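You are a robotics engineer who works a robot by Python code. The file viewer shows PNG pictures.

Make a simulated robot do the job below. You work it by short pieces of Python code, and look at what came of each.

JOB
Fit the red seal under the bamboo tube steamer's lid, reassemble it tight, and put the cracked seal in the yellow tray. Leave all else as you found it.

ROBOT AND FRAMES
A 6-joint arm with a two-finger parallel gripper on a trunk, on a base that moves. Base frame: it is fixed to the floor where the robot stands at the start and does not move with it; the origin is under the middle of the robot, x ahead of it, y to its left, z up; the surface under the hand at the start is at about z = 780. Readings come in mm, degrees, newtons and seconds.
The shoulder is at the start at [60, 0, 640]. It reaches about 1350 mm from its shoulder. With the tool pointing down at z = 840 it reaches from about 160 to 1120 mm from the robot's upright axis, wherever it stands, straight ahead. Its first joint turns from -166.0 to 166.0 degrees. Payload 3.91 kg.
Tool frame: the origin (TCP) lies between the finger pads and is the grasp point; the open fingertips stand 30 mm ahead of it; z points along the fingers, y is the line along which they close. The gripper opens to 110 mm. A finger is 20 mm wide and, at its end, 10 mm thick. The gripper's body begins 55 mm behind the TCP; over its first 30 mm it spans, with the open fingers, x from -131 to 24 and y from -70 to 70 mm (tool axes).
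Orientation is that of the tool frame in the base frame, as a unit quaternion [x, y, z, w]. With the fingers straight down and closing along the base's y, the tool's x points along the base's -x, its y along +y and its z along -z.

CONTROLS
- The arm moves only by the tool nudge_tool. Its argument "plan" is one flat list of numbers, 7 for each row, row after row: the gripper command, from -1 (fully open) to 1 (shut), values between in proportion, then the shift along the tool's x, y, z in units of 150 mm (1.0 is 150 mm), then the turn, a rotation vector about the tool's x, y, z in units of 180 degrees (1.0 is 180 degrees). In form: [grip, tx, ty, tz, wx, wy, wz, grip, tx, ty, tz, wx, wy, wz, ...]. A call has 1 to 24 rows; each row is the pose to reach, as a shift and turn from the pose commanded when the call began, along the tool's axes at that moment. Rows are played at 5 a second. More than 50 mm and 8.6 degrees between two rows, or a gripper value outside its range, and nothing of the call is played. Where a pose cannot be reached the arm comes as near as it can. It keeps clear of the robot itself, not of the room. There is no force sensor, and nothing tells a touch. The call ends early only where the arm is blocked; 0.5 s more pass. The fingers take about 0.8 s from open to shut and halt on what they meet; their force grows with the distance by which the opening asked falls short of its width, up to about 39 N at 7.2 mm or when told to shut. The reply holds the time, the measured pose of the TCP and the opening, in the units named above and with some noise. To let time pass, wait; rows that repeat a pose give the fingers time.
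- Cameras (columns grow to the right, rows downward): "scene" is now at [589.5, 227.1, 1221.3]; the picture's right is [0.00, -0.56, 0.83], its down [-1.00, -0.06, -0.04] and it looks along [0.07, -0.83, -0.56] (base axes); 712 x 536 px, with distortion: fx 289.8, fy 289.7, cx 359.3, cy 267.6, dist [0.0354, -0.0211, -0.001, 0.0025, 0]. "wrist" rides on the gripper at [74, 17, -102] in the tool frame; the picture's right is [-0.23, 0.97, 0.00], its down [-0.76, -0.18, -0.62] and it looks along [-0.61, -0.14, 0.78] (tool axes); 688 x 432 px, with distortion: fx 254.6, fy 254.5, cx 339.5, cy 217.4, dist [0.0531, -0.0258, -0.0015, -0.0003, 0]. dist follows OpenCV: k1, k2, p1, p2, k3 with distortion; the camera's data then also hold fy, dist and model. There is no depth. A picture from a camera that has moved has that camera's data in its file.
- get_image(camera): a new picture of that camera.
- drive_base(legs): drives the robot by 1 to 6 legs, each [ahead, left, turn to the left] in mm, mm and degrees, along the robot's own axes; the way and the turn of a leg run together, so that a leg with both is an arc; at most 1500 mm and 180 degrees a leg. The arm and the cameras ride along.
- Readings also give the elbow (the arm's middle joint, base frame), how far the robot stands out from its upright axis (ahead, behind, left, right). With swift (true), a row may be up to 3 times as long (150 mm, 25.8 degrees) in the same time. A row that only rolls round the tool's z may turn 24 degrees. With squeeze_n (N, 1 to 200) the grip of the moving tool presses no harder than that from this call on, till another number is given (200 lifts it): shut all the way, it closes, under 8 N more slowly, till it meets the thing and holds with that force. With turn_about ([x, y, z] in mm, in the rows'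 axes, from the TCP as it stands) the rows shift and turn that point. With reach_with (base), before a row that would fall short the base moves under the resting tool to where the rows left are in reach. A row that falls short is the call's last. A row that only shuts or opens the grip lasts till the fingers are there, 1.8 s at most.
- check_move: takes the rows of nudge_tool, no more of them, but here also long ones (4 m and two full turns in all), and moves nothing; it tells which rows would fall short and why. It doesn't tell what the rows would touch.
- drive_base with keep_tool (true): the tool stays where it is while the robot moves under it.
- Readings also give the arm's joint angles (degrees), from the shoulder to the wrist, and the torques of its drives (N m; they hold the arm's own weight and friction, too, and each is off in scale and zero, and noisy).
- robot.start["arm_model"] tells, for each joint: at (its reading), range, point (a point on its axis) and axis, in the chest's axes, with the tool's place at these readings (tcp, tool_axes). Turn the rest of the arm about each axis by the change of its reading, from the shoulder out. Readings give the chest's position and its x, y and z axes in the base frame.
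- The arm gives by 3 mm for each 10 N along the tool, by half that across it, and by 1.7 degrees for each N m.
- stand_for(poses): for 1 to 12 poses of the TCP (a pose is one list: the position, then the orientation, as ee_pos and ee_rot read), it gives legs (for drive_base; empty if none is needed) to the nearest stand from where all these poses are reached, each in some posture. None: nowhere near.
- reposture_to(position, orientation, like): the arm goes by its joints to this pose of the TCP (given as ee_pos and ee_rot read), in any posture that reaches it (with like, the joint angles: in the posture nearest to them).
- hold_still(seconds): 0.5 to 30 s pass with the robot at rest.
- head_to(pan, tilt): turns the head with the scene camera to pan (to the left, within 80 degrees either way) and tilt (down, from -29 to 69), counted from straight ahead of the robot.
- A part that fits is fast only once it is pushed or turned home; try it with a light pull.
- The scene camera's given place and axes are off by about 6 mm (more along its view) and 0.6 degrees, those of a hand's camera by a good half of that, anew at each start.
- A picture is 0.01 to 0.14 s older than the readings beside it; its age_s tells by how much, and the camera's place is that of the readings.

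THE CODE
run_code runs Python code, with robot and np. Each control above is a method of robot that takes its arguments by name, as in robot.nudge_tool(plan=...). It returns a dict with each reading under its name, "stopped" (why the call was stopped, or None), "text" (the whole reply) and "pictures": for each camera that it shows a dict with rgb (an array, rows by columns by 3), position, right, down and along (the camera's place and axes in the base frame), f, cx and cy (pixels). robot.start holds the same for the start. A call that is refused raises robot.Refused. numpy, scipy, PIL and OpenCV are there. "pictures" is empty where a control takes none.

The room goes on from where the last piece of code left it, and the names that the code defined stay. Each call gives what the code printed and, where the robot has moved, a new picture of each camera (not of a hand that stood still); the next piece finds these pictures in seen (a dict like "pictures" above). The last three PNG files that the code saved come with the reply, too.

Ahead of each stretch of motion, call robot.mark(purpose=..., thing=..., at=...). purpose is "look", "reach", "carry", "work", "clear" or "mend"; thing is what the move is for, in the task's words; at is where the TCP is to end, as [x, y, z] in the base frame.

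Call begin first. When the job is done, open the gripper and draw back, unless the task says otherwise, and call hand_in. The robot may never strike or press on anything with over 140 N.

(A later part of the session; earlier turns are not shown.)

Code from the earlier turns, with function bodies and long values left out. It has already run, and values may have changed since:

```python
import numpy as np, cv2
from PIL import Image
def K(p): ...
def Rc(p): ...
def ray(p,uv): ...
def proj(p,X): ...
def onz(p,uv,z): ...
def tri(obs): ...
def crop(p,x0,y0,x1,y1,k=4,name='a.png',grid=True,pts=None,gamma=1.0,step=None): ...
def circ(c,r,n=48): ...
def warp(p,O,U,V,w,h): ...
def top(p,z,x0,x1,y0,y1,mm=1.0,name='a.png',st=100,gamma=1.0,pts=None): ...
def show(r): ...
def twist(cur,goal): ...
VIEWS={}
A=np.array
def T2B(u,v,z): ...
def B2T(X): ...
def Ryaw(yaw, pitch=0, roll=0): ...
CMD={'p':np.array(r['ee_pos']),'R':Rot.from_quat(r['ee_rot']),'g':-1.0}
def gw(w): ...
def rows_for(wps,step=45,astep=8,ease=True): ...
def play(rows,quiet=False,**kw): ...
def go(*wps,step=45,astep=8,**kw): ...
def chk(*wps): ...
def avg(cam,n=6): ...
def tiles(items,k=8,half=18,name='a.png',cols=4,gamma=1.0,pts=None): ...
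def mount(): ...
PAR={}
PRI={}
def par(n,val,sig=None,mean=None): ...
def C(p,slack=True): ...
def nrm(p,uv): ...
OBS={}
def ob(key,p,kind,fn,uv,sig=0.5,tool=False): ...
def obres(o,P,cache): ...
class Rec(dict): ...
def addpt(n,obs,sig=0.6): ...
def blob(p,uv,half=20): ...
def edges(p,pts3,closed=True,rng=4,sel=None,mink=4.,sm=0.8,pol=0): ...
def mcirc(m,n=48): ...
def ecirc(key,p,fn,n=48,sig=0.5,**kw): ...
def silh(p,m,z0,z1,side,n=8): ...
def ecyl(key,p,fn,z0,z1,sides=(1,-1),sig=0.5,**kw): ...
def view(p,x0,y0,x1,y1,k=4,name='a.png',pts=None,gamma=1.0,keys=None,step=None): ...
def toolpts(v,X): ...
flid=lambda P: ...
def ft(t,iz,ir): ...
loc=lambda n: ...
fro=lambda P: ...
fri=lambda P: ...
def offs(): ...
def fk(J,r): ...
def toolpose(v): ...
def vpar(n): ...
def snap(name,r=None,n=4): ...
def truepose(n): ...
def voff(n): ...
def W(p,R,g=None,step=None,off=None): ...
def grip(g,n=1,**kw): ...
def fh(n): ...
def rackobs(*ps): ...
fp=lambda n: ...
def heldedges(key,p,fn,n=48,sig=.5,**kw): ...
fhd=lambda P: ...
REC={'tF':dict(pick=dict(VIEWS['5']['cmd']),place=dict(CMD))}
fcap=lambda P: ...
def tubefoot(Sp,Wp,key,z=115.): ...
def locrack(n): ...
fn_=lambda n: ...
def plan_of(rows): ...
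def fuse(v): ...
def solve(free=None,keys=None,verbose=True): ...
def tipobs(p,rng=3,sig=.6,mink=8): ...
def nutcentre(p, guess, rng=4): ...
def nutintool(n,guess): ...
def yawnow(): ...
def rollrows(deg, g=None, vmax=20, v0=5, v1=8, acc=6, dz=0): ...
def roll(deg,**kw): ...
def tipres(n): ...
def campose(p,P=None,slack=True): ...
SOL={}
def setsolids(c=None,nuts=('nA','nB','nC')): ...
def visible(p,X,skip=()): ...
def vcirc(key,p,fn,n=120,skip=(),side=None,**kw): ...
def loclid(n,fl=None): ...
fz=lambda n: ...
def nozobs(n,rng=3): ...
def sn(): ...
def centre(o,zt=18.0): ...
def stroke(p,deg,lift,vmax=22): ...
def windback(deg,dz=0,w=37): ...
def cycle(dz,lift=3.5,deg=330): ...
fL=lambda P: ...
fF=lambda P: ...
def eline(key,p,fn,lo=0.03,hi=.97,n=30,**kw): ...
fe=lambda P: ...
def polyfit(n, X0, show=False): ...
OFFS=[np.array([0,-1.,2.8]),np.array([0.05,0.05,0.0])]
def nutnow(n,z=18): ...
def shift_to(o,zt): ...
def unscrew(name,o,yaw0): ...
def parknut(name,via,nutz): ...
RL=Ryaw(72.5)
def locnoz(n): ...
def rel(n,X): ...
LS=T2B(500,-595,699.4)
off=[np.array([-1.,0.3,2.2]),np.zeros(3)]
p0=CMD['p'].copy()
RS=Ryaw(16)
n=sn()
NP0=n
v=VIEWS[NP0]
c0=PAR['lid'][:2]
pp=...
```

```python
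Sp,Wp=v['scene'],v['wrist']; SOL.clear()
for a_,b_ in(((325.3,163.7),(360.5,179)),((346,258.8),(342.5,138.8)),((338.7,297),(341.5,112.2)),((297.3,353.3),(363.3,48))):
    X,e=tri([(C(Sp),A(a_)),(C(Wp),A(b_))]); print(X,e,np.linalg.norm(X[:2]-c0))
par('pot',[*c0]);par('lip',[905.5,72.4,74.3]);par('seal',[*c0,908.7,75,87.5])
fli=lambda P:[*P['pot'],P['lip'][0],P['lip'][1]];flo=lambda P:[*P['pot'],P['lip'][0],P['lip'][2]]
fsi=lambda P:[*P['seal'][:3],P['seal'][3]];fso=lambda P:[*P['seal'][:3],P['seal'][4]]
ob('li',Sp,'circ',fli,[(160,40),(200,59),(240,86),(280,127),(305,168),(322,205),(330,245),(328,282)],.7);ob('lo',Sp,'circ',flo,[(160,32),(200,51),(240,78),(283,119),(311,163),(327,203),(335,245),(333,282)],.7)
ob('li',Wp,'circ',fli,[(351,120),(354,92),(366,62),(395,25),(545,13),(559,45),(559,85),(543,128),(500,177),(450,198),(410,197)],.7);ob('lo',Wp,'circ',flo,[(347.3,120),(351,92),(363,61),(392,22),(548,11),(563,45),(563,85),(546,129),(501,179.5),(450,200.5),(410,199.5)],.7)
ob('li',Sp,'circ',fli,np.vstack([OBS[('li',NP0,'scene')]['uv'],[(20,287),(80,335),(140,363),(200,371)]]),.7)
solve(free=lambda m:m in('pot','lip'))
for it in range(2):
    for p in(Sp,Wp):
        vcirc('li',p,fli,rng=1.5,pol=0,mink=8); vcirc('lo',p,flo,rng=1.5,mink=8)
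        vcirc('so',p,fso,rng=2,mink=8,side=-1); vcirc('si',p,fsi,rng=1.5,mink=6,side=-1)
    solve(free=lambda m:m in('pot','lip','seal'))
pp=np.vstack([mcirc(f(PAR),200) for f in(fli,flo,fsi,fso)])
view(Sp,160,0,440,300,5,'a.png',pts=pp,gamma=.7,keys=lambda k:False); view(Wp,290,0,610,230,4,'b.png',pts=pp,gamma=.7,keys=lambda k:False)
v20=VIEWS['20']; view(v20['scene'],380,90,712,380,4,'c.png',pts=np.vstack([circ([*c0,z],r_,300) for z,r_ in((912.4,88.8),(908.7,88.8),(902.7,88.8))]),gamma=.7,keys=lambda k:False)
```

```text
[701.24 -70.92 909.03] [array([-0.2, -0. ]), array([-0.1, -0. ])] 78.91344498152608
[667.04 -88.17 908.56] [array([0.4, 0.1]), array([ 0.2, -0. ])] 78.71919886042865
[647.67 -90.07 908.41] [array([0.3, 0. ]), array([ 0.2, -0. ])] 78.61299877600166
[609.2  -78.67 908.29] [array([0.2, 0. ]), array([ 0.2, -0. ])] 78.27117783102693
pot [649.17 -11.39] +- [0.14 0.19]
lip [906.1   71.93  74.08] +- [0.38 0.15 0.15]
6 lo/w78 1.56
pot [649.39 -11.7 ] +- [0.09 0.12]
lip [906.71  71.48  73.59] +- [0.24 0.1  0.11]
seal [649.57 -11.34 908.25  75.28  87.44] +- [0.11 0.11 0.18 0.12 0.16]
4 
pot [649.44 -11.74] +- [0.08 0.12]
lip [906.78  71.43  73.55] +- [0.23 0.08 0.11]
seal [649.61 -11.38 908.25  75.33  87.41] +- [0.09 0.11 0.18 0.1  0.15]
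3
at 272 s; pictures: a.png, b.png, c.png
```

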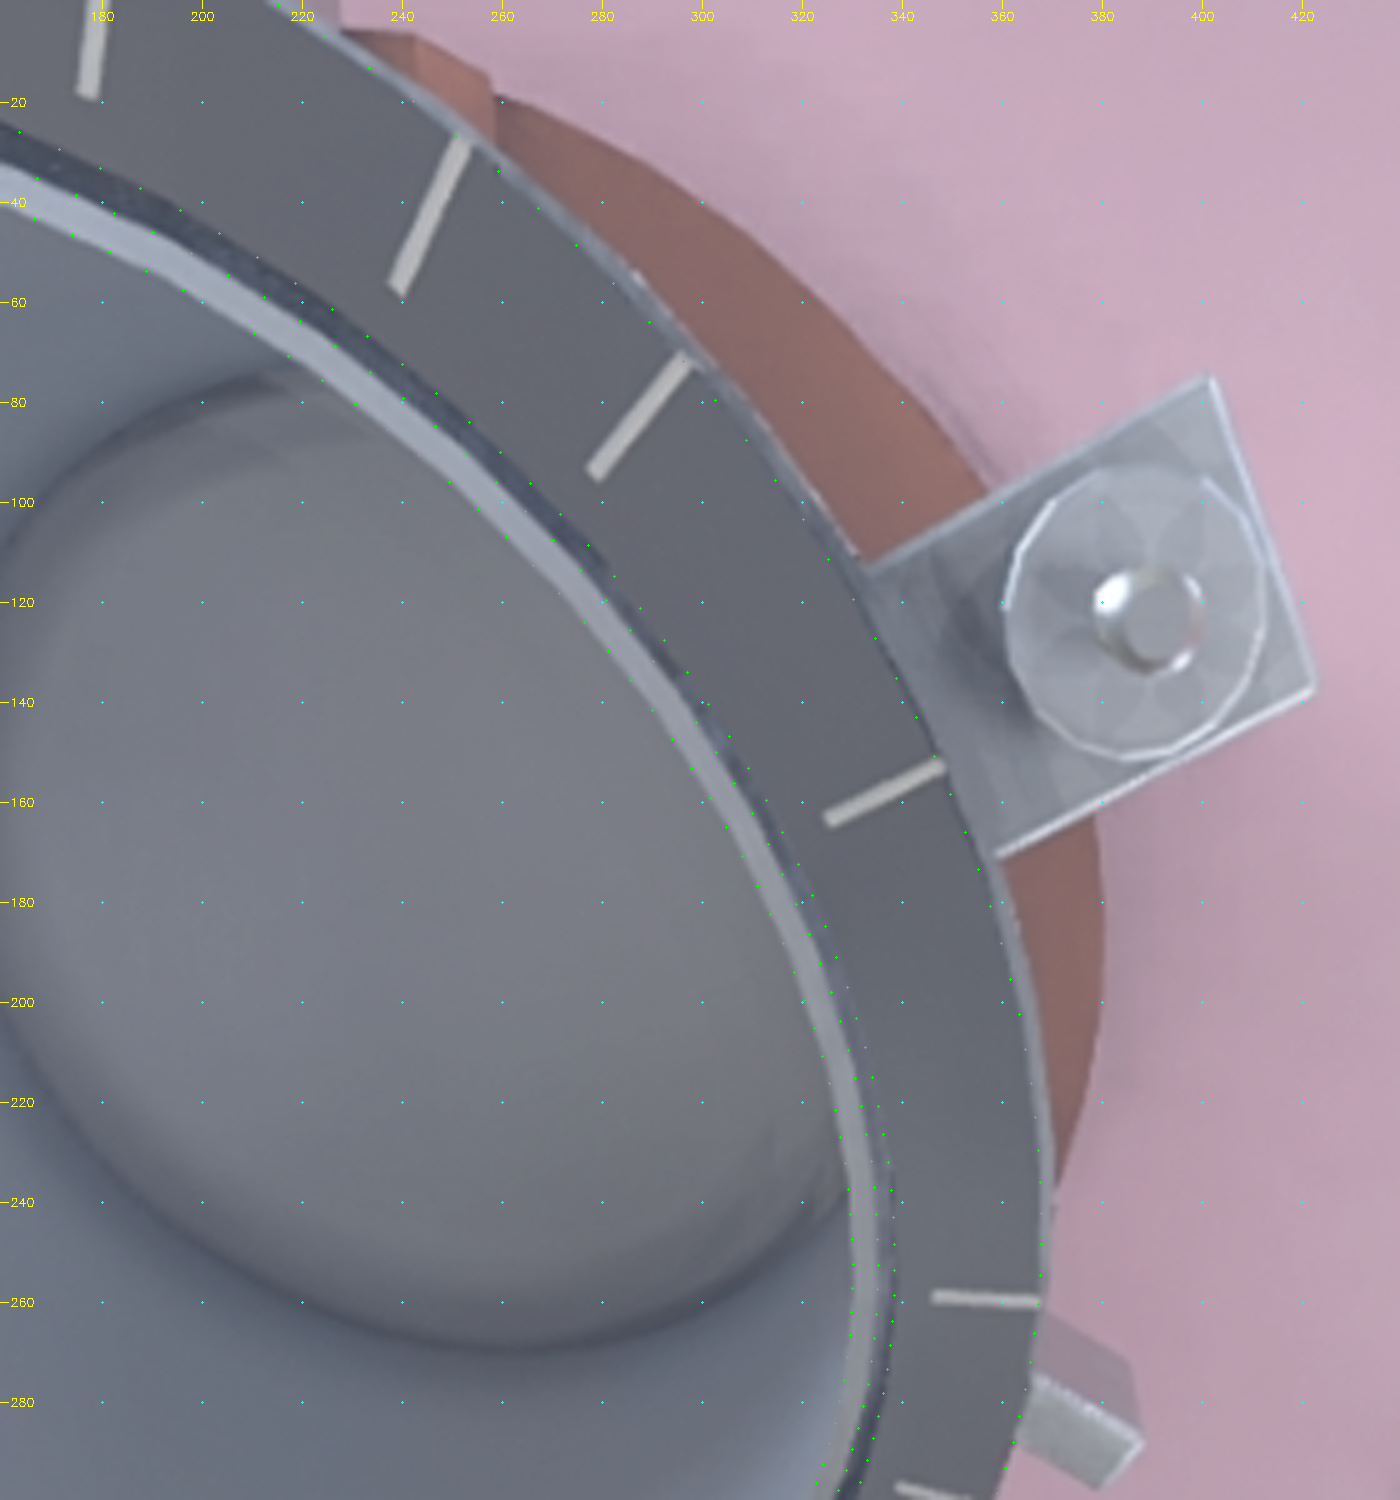

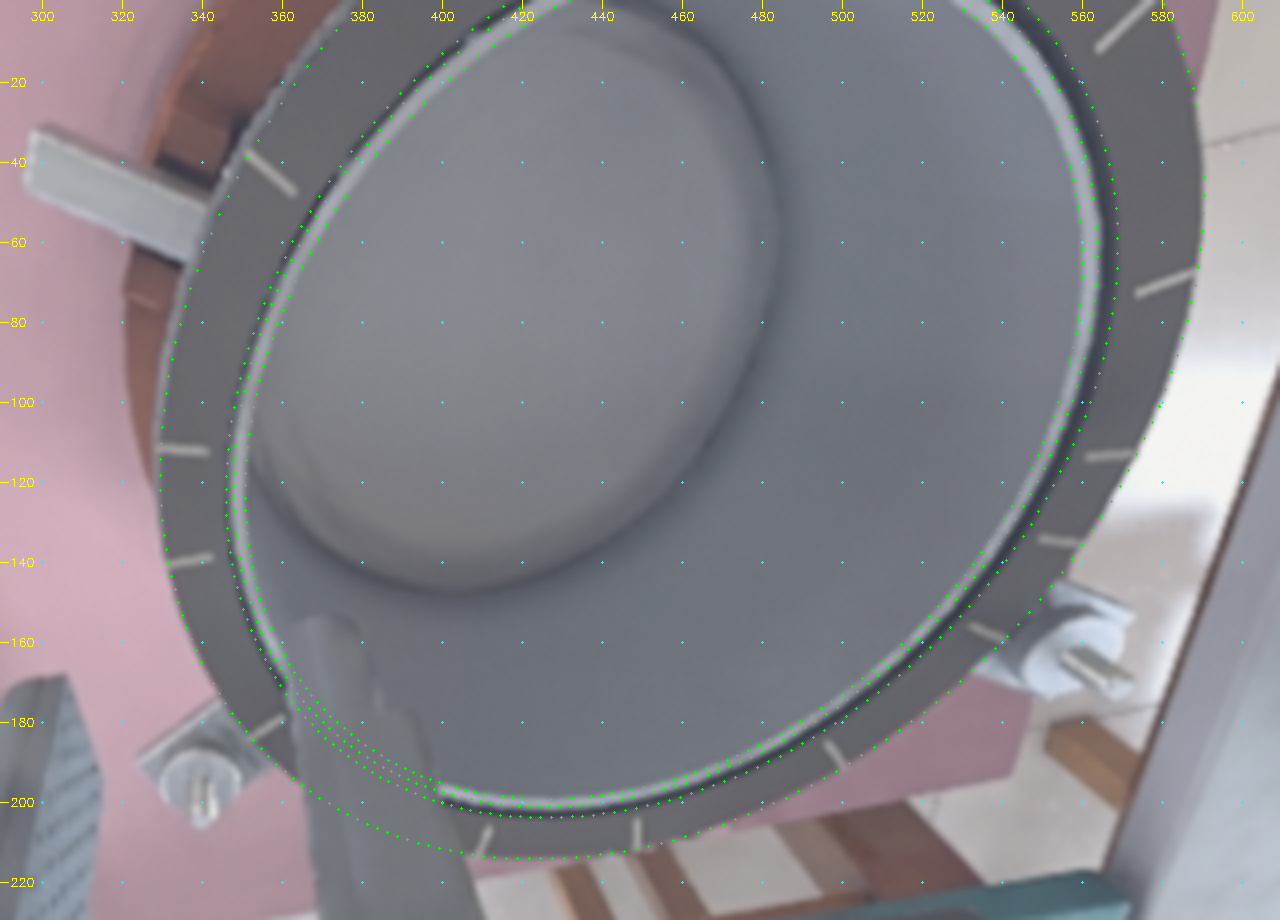

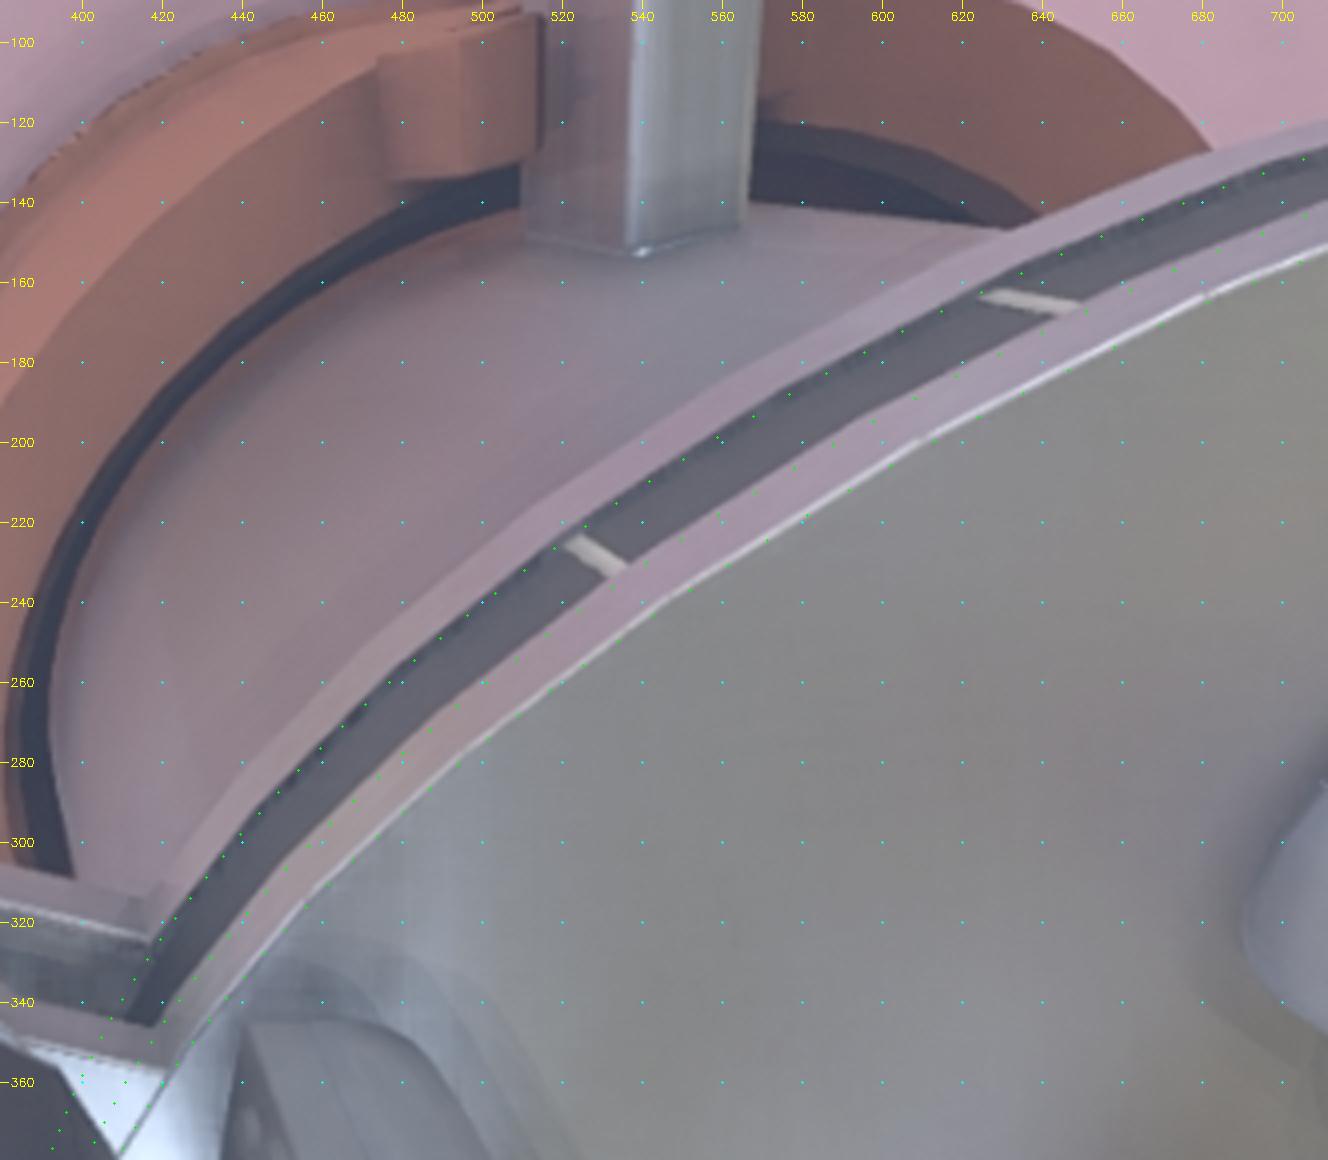

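```python
def pol(c,r_,az): return np.array(c[:2])+r_*np.array([np.cos(np.radians(az)),np.sin(np.radians(az))])
AZ=-112; RS=Ryaw(AZ+90); GS=pol(PAR['seal'],81.0,AZ)
robot.mark(purpose='reach',thing='cracked seal',at=[GS[0],GS[1],936])
off=[np.array([-0.3,-0.8,2.2]),np.zeros(3)]
go(W([*GS,972],RS,gw(20),22,off=off),W([*GS,945],RS,gw(18.5),9,off=off),astep=7)
n=sn(); NP1=n
def locpot(n,seal=True,rgs=(6,2.5,1.5)):
    vpar(n); PRI['v'+n]=(np.zeros(6),np.array([1.2,1.2,1.2,.07,.07,.1]))
    for rg in rgs:
        for c in('scene','wrist'):
            p=VIEWS[n][c]; k=1.5 if c=='scene' else 1
            if seal: vcirc('so',p,fso,n=200,rng=rg*k,mink=10,side=-1)
            if rg<3: vcirc('li',p,fli,n=200,rng=rg,mink=6,side=1); vcirc('lo',p,flo,n=200,rng=rg,mink=6,side=-1)
        solve(free=lambda m:m=='v'+n,verbose=False)
    return truepose(n)
locpot(n); print(truepose(n)[0]-[*GS,936],voff(n))
pp=np.vstack([mcirc(f(PAR),300) for f in(fli,flo,fsi,fso)])
view(VIEWS[n]['scene'],130,60,500,440,4,'a.png',pts=pp,gamma=.7); view(VIEWS[n]['wrist'],290,0,688,260,3,'b.png',pts=pp,gamma=.7)
```

```text
t 274.1 pos [619.6, -87.3, 944.3] err [ 0.04 -1.61  1.5 ] [ 0.05 -0.36 -0.15] w 19.3 J [-20.8, -3.2, 0.0, 106.7, -0.1, 76.0, 59.1] tq [-1.28, -22.8, -0.33, -19.28, -0.36, -0.32, 0.04] stop None
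[ 0.24 -0.3   8.04] (array([-0.06, -1.1 ,  1.24]), array([-0.01, -0.22, -0.13]))
at 274 s; pictures: scene, wrist, a.png, b.png
```

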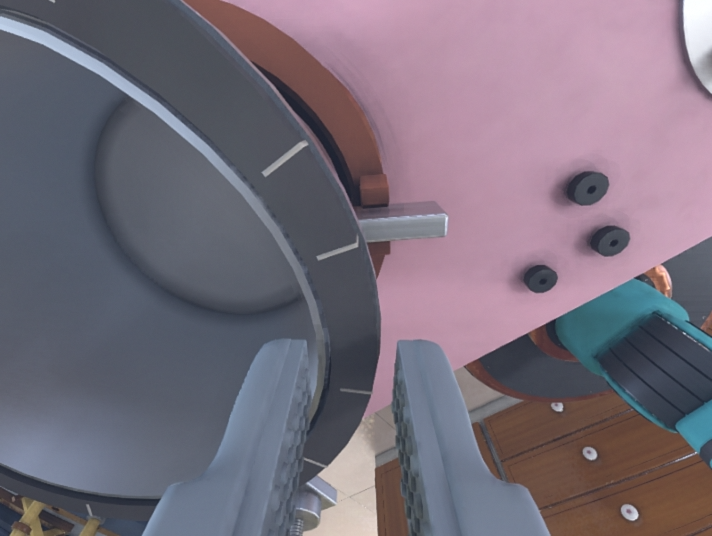

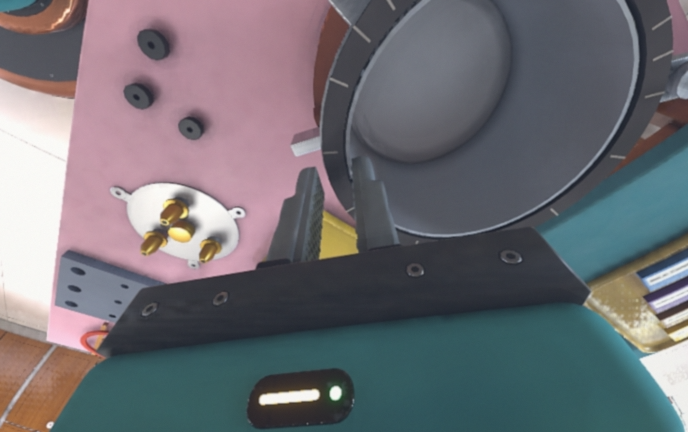

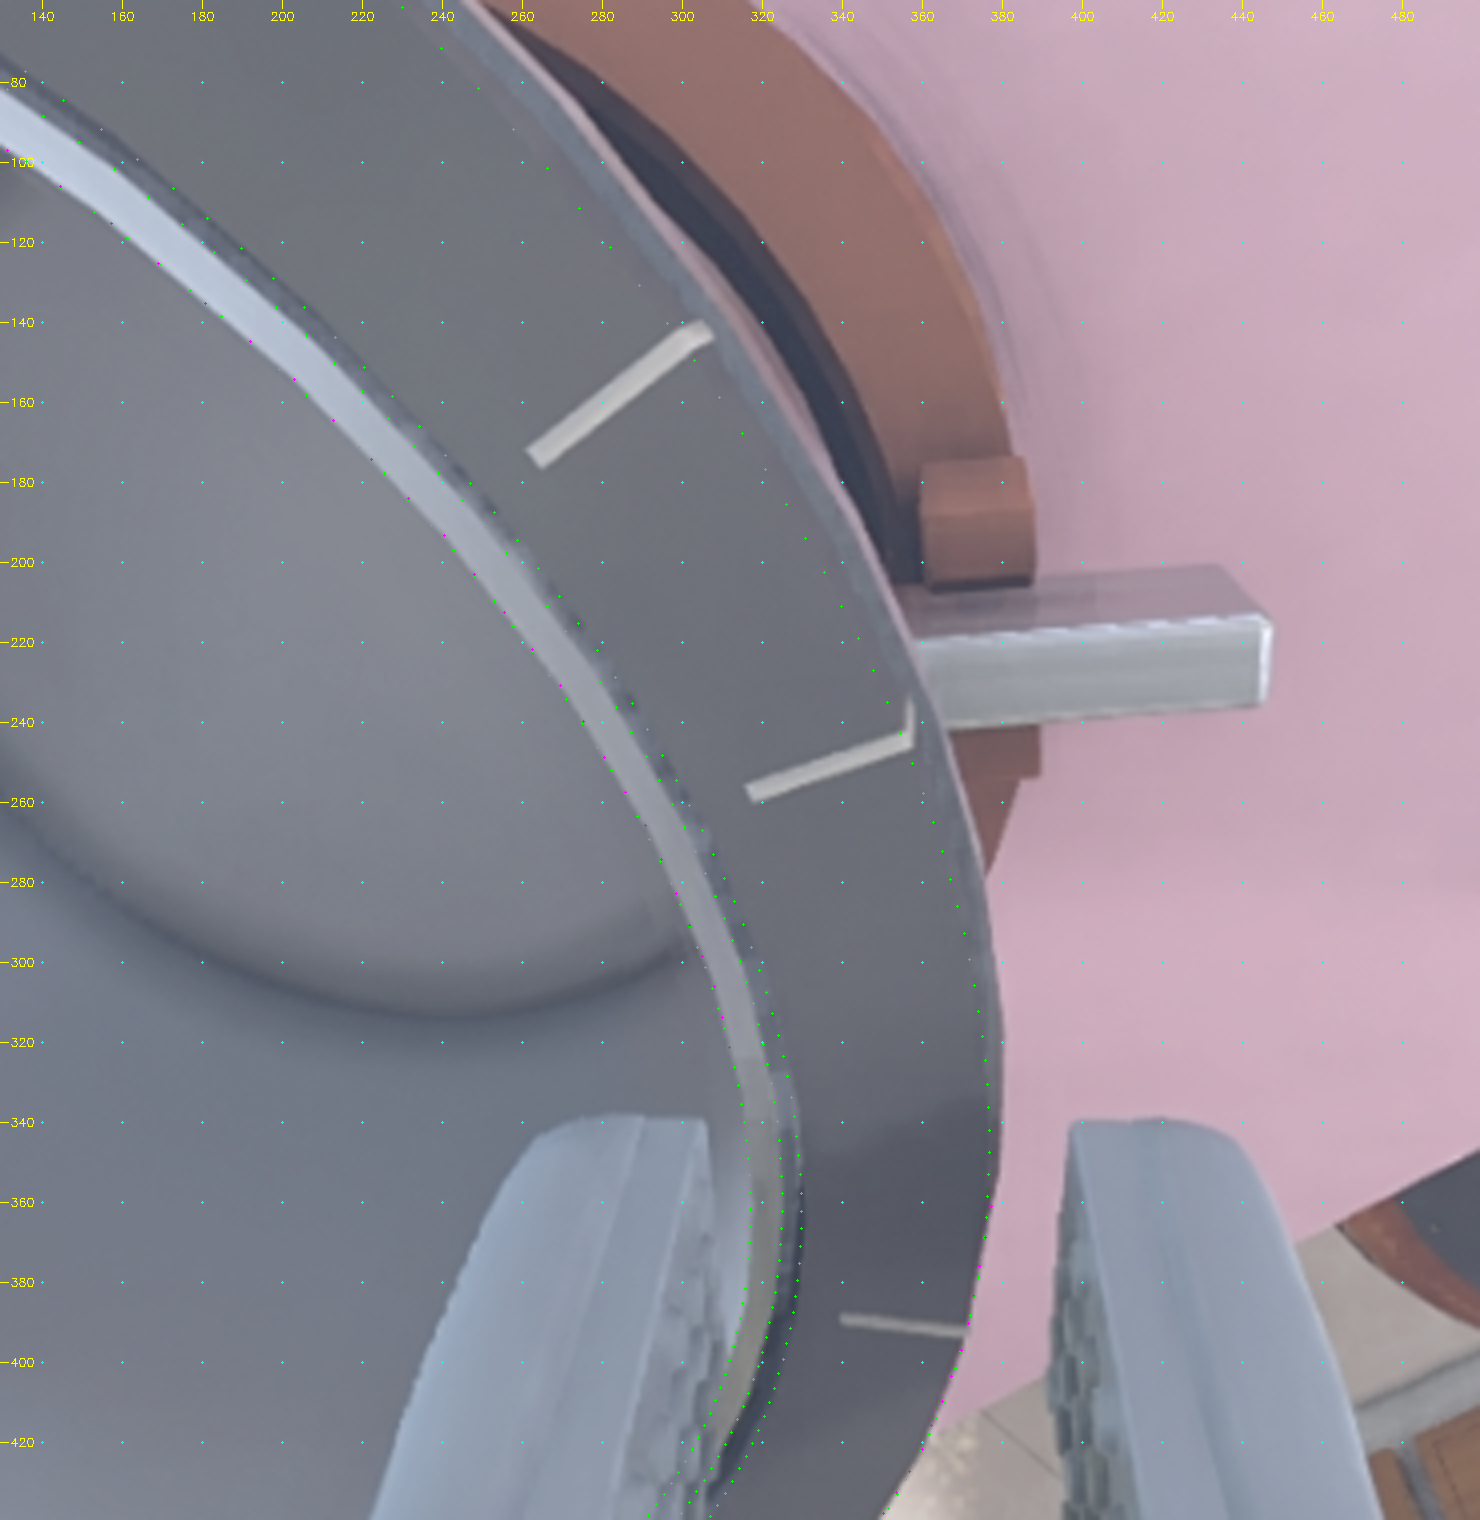

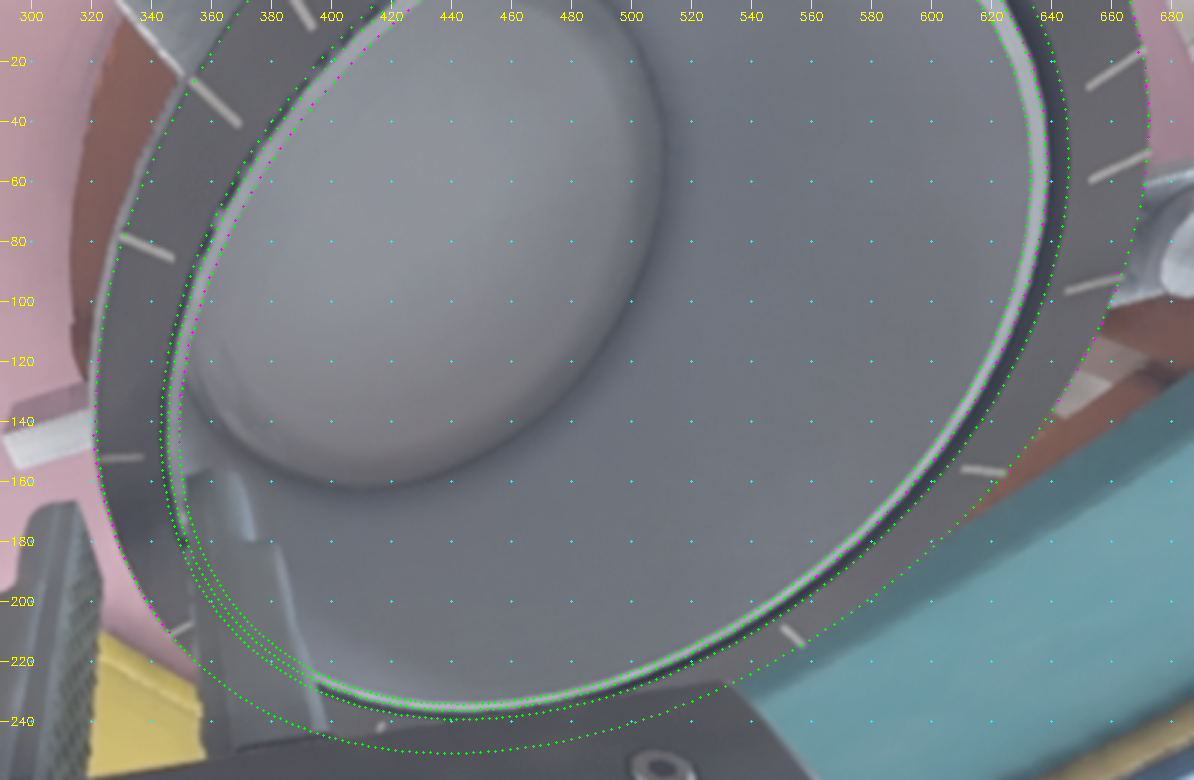

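```python
for p in(VIEWS[NP1]['scene'],VIEWS[NP1]['wrist']):
    vcirc('li',p,fli,n=200,rng=1.5,mink=8); vcirc('lo',p,flo,n=200,rng=1.5,mink=8); tipobs(p,rng=2)
S_,W_=VIEWS[NP1]['scene'],VIEWS[NP1]['wrist']
addpt('ck1',[(Sp,(338.7,297)),(Wp,(341.5,112.2)),(S_,(316.5,258)),(W_,(337.3,151.7))],.5)
addpt('ck2',[(Sp,(297.3,353.3)),(Wp,(363.3,48)),(S_,(339.5,389.3)),(W_,(347.5,85.7))],.5) if False else None
for nm,uS,uW in(('ckA',(316.5,258),None),('ckB',(339.5,389.3),None)): print(nm,onz(C(S_),uS,908.5))
for uW in((337.3,151.7),(347.5,85.7)): print(onz(C(W_),uW,908.5))
for k in [k for k in OBS if k[0]=='ck1']: del OBS[k]
del PAR['ck1']
addpt('ck1',[(Sp,(338.7,297)),(Wp,(341.5,112.2)),(S_,(263,174))],.5)
addpt('ck2',[(Sp,(297.3,353.3)),(Wp,(363.3,48)),(S_,(339.5,389.3)),(W_,(337.3,151.7))],.5)
solve(free=lambda m:m in('pot','lip','seal','v'+NP1,'v'+NP0,'ck1','ck2'),verbose=2)
print(truepose(NP1)[0],rel(NP1,[*GS,PAR['seal'][2]]))
```

```text
ckA [647.57 -89.99 908.5 ]
ckB [609.02 -78.71 908.5 ]
[608.87 -78.78 908.5 ]
[584.16 -55.06 908.5 ]
pot [649.42 -11.7 ] +- [0.51 0.51]
lip [906.65  71.5   73.6 ] +- [0.52 0.05 0.06]
seal [649.64 -11.38 908.14  75.36  87.44] +- [0.52 0.52 0.53 0.09 0.11]
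v78 [ 0.01  0.01 -0.02 -0.02 -0.   -0.  ] +- [0.5  0.5  0.5  0.05 0.05 0.05]
v79 [-0.06 -0.07  0.09 -0.09  0.07  0.02] +- [0.52 0.51 0.52 0.05 0.06 0.09]
ck1 [647.71 -90.   908.41] +- [0.56 0.54 0.68]
ck2 [609.09 -78.73 908.29] +- [0.53 0.52 0.55]
6 ck1/s79 69.76
[619.55 -86.83 943.88] [ 0.55  0.16 35.74]
at 274 s; pictures: none, as the robot has not moved
```

```python
OBS.pop(('ck1',NP1,'scene'))
r=go((CMD['p']+CMD['R'].apply([0,0,8.4]),None,None,2.5)); n=sn(); locpot(n); e=rel(n,[*GS,908.3]); print(truepose(n)[0],e,'tip below seal top',29.5-e[2])
pp=np.vstack([mcirc(f(PAR),300) for f in(fli,flo,fsi,fso)])
view(VIEWS[n]['scene'],240,250,470,450,6,'a.png',gamma=.7,keys=lambda k:False)
```

```text
t 275.2 pos [619.6, -86.8, 936.9] err [ 0.04 -1.11  2.5 ] [ 0.05 -0.36 -0.15] w 19.3 J [-20.8, -3.1, 0.0, 107.3, -0.1, 75.3, 59.1] tq [-0.68, -20.72, -0.11, -16.64, -0.46, -0.3, 0.02] stop None
[619.42 -86.74 937.54] [ 0.33  0.08 29.24] tip below seal top 0.25955478213889904
at 275 s; pictures: scene, wrist, a.png
```

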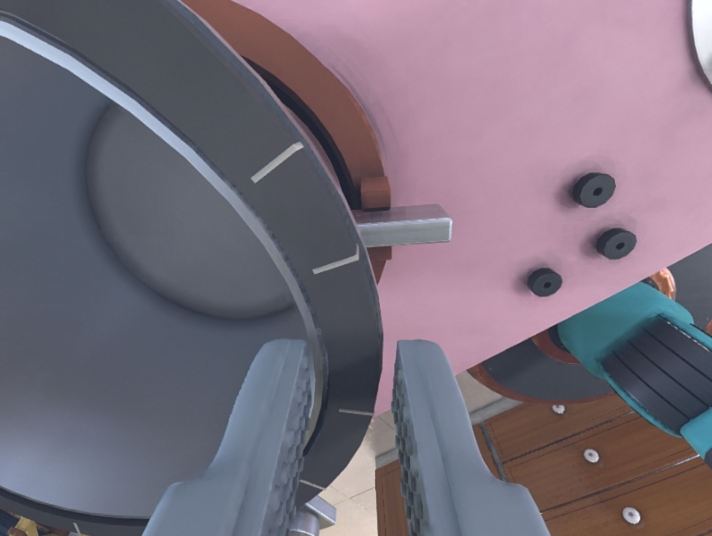

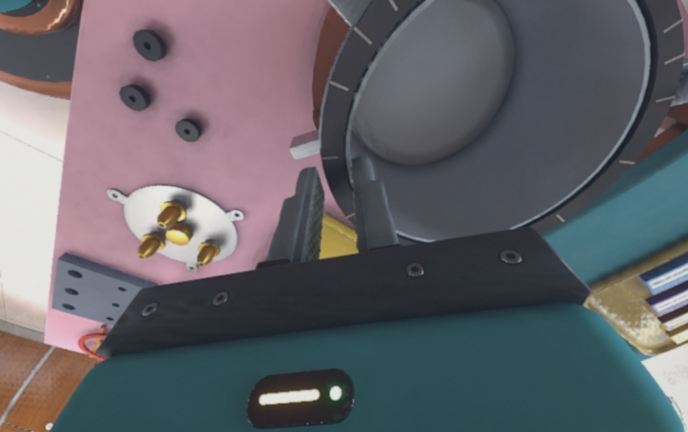

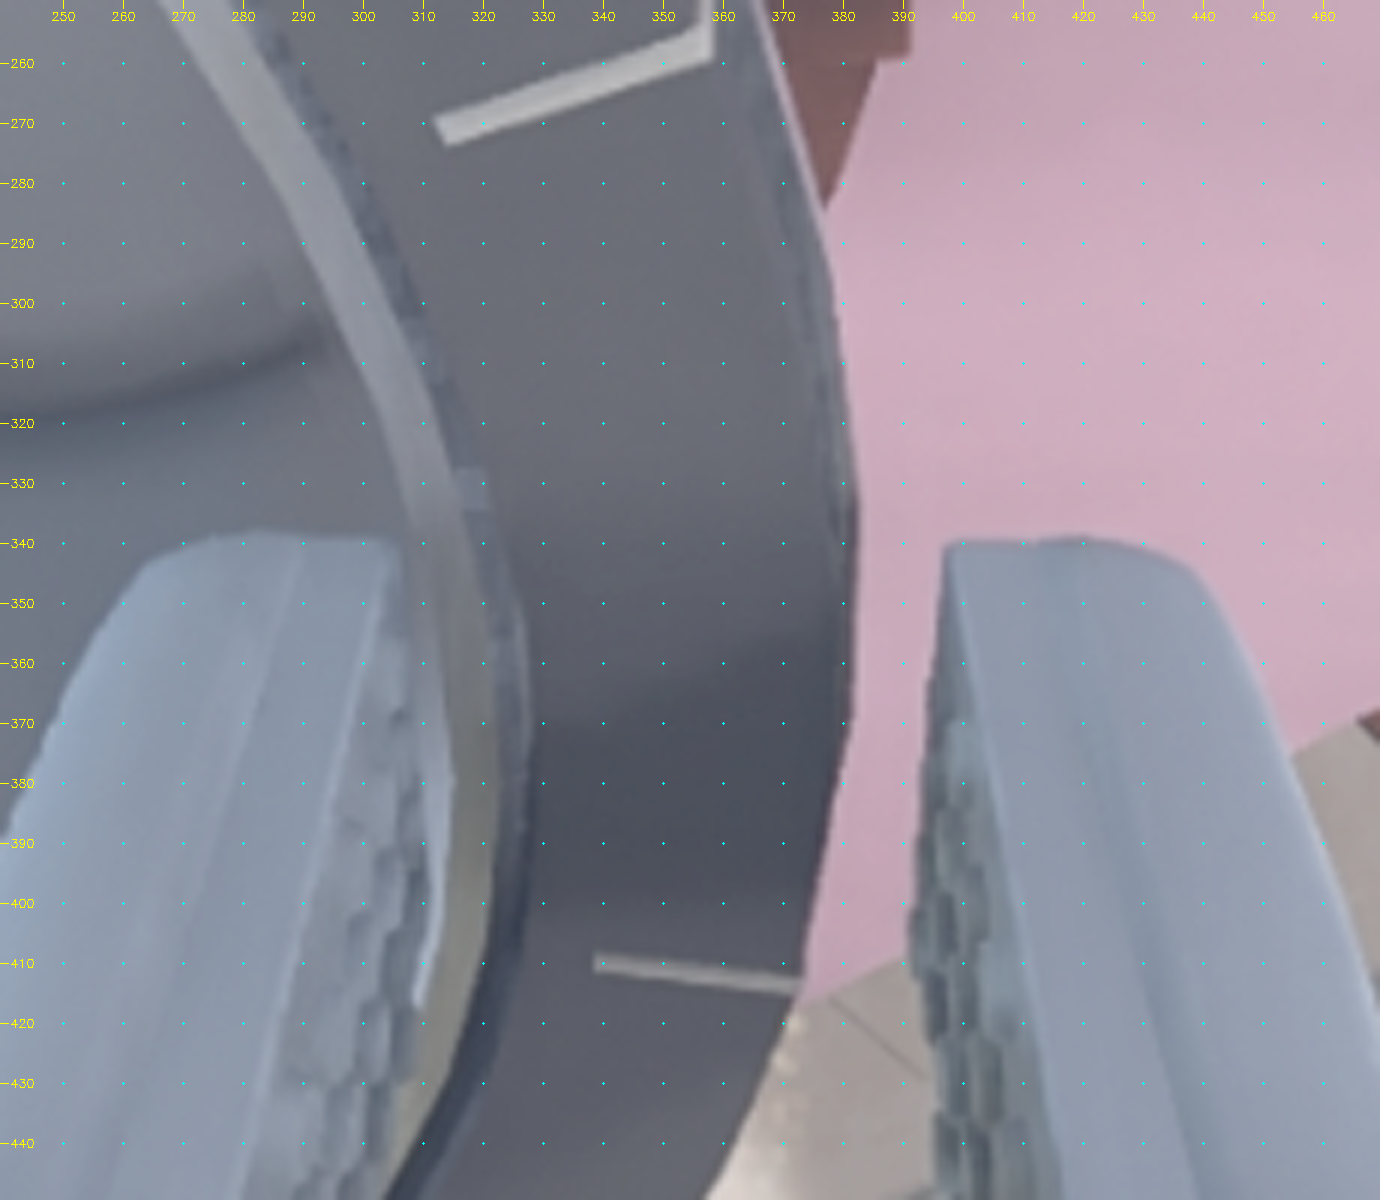

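```python
r=grip(1.0,squeeze_n=22); n1=sn(); print(r['width'])
robot.mark(purpose='work',thing='cracked seal',at=[GS[0],GS[1],947])
if 10.5<r['width']<14.5:
    r=go((CMD['p']+[0,0,10],None,None,2.5))
n=sn()
Image.fromarray(np.hstack([cv2.resize(VIEWS[m]['scene']['rgb'][200:480,220:480],None,fx=3,fy=3,interpolation=cv2.INTER_CUBIC) for m in(n1,n)])).save('a.png')
```

```text
t 276.4 pos [619.7, -86.9, 937.0] err [ 0.14 -1.21  2.6 ] [0.   0.   0.55] w 9.8 J [-20.8, -2.9, 0.0, 107.2, 0.0, 75.7, 58.4] tq [0.06, -19.71, -0.02, -16.15, -0.48, -0.63, 0.43] stop None
9.8
at 276 s; pictures: scene, wrist, a.png
```

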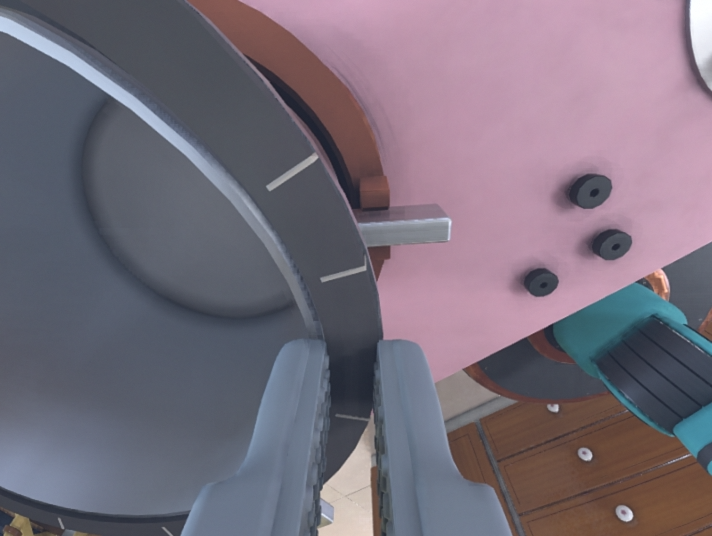

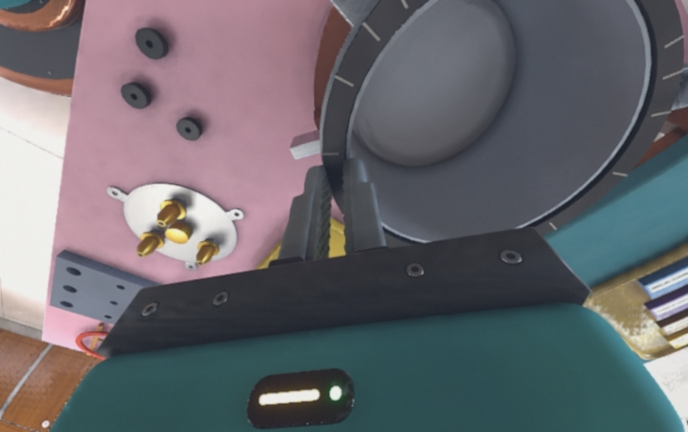

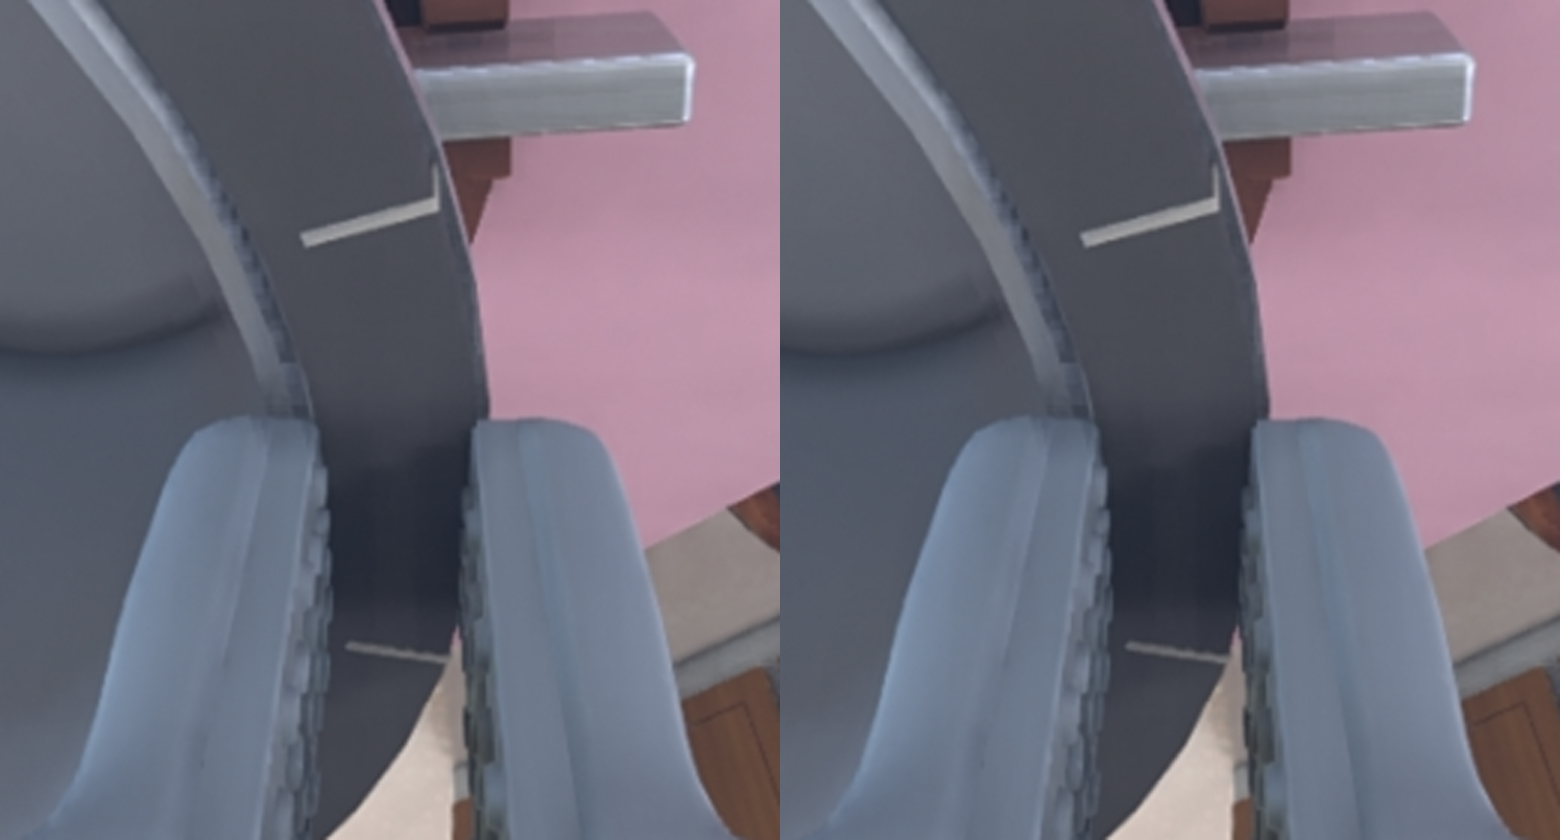

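```python
r=go((CMD['p']+[0,0,10],None,None,2.5)); n=sn()
Image.fromarray(np.hstack([cv2.resize(VIEWS[m]['scene']['rgb'][200:480,220:480],None,fx=3,fy=3,interpolation=cv2.INTER_CUBIC) for m in(n1,n)])).save('a.png')
```

```text
t 277.8 pos [619.0, -85.9, 946.1] err [-0.56 -0.21  1.7 ] [0.02 0.11 0.32] w 9.7 J [-20.9, -3.1, 0.0, 106.4, 0.0, 76.7, 58.7] tq [-0.48, -23.43, -0.25, -20.42, -0.7, -0.38, 0.31] stop None
at 278 s; pictures: scene, wrist, a.png
```

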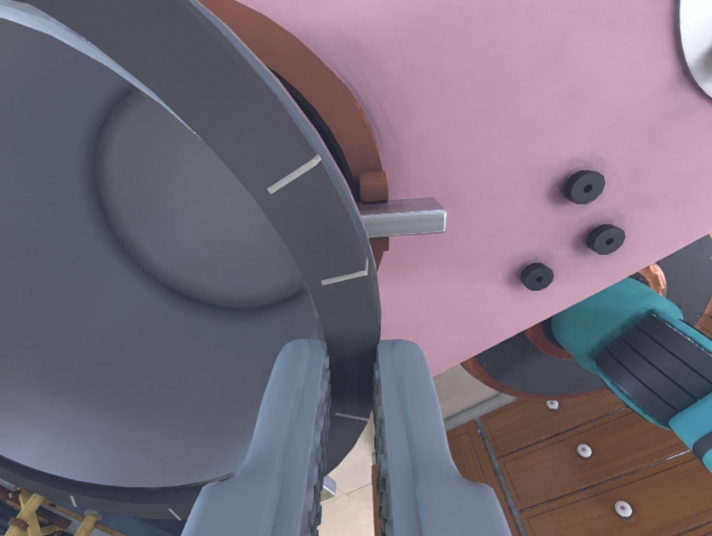

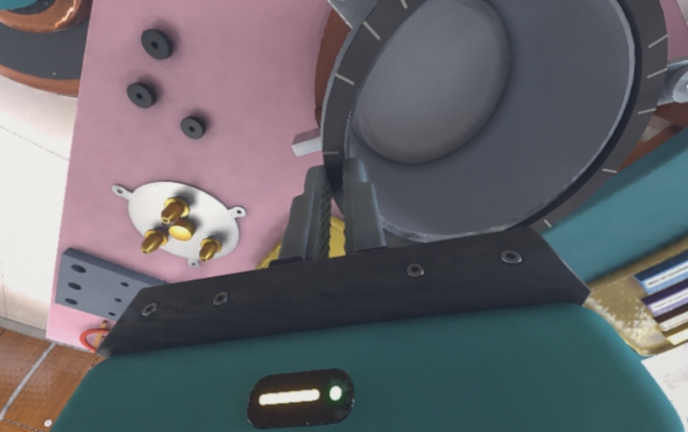

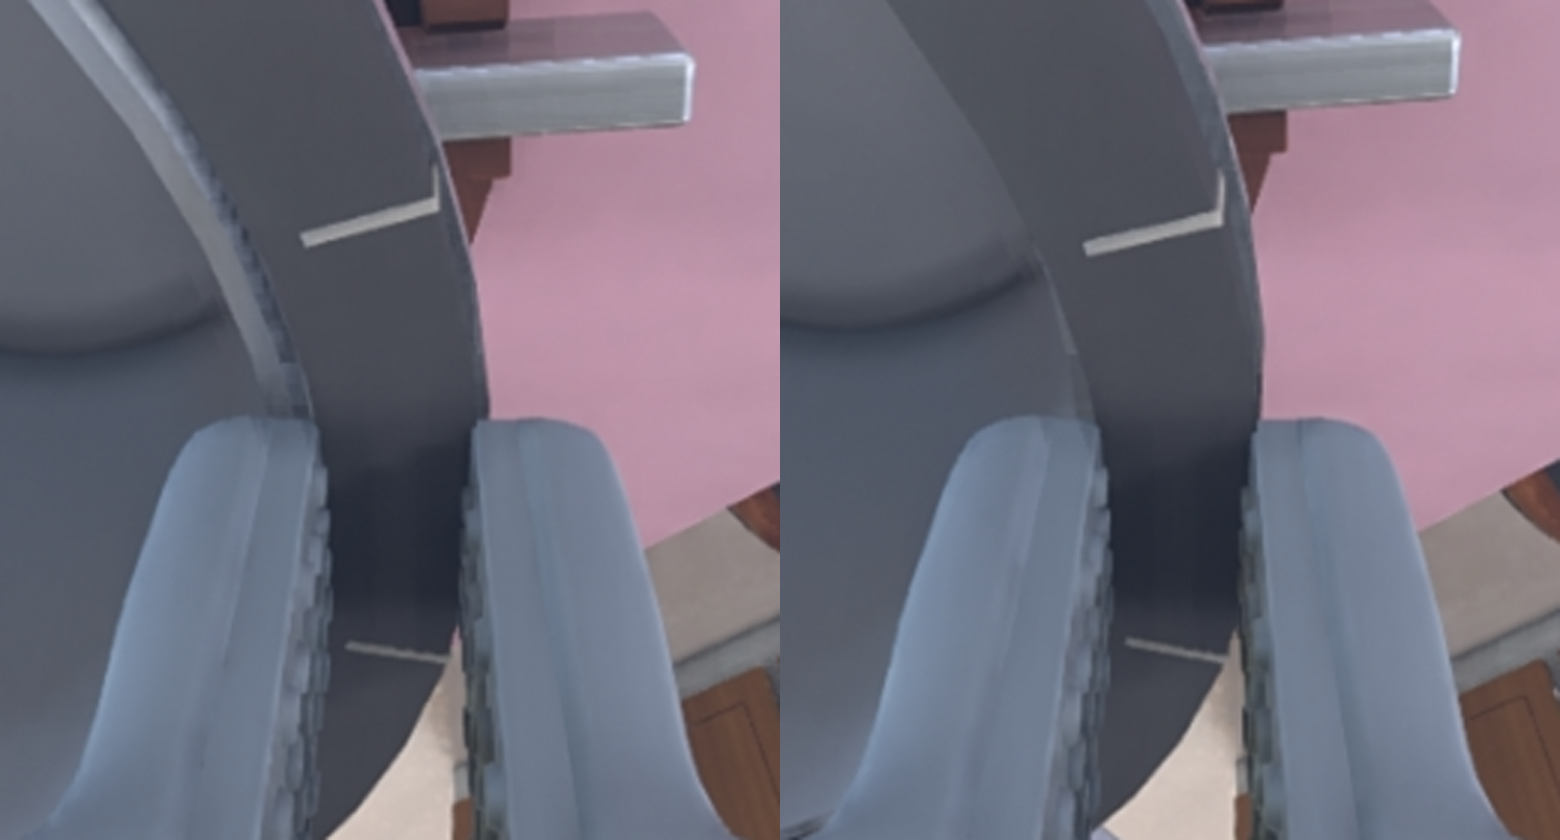

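```python
def ringfit(n,key,x0,ri=75.35,ro=87.45,rgs=(6,3,2),mink=8,inner=True):
    par(key,x0,[6,6,6,.08,.08]); fo=lambda P:[*P[key][:3],ro,*P[key][3:]]; fi=lambda P:[*P[key][:3],ri,*P[key][3:]]
    for rg in rgs:
        for c in('scene','wrist'):
            p=VIEWS[n][c]
            vcirc(key+'o',p,fo,n=200,rng=rg,mink=mink,side=-1)
            if inner: vcirc(key+'i',p,fi,n=200,rng=rg,mink=mink,side=1)
        solve(free=lambda m:m==key,verbose=False)
    return PAR[key].copy(),np.vstack([mcirc(fo(PAR),160),mcirc(fi(PAR),160)])
u=np.array([np.cos(np.radians(AZ)),np.sin(np.radians(AZ))])
x,pp=ringfit(n,'rg1',[*PAR['seal'][:2],913,*(-u*0.05)],mink=5)
print(x, 'top z near/far',x[2]-81*u@x[3:],x[2]+81*u@x[3:])
view(VIEWS[n]['wrist'],290,0,688,260,4,'b.png',pts=pp,gamma=.7,keys=lambda k:False);view(VIEWS[n]['scene'],0,0,420,536,2,'a.png',pts=pp,gamma=.7,keys=lambda k:False)
```

```text
[650.75 -11.88 913.1    0.     0.04] top z near/far 916.2573419656708 909.9517458446651
at 278 s; pictures: b.png, a.png
```

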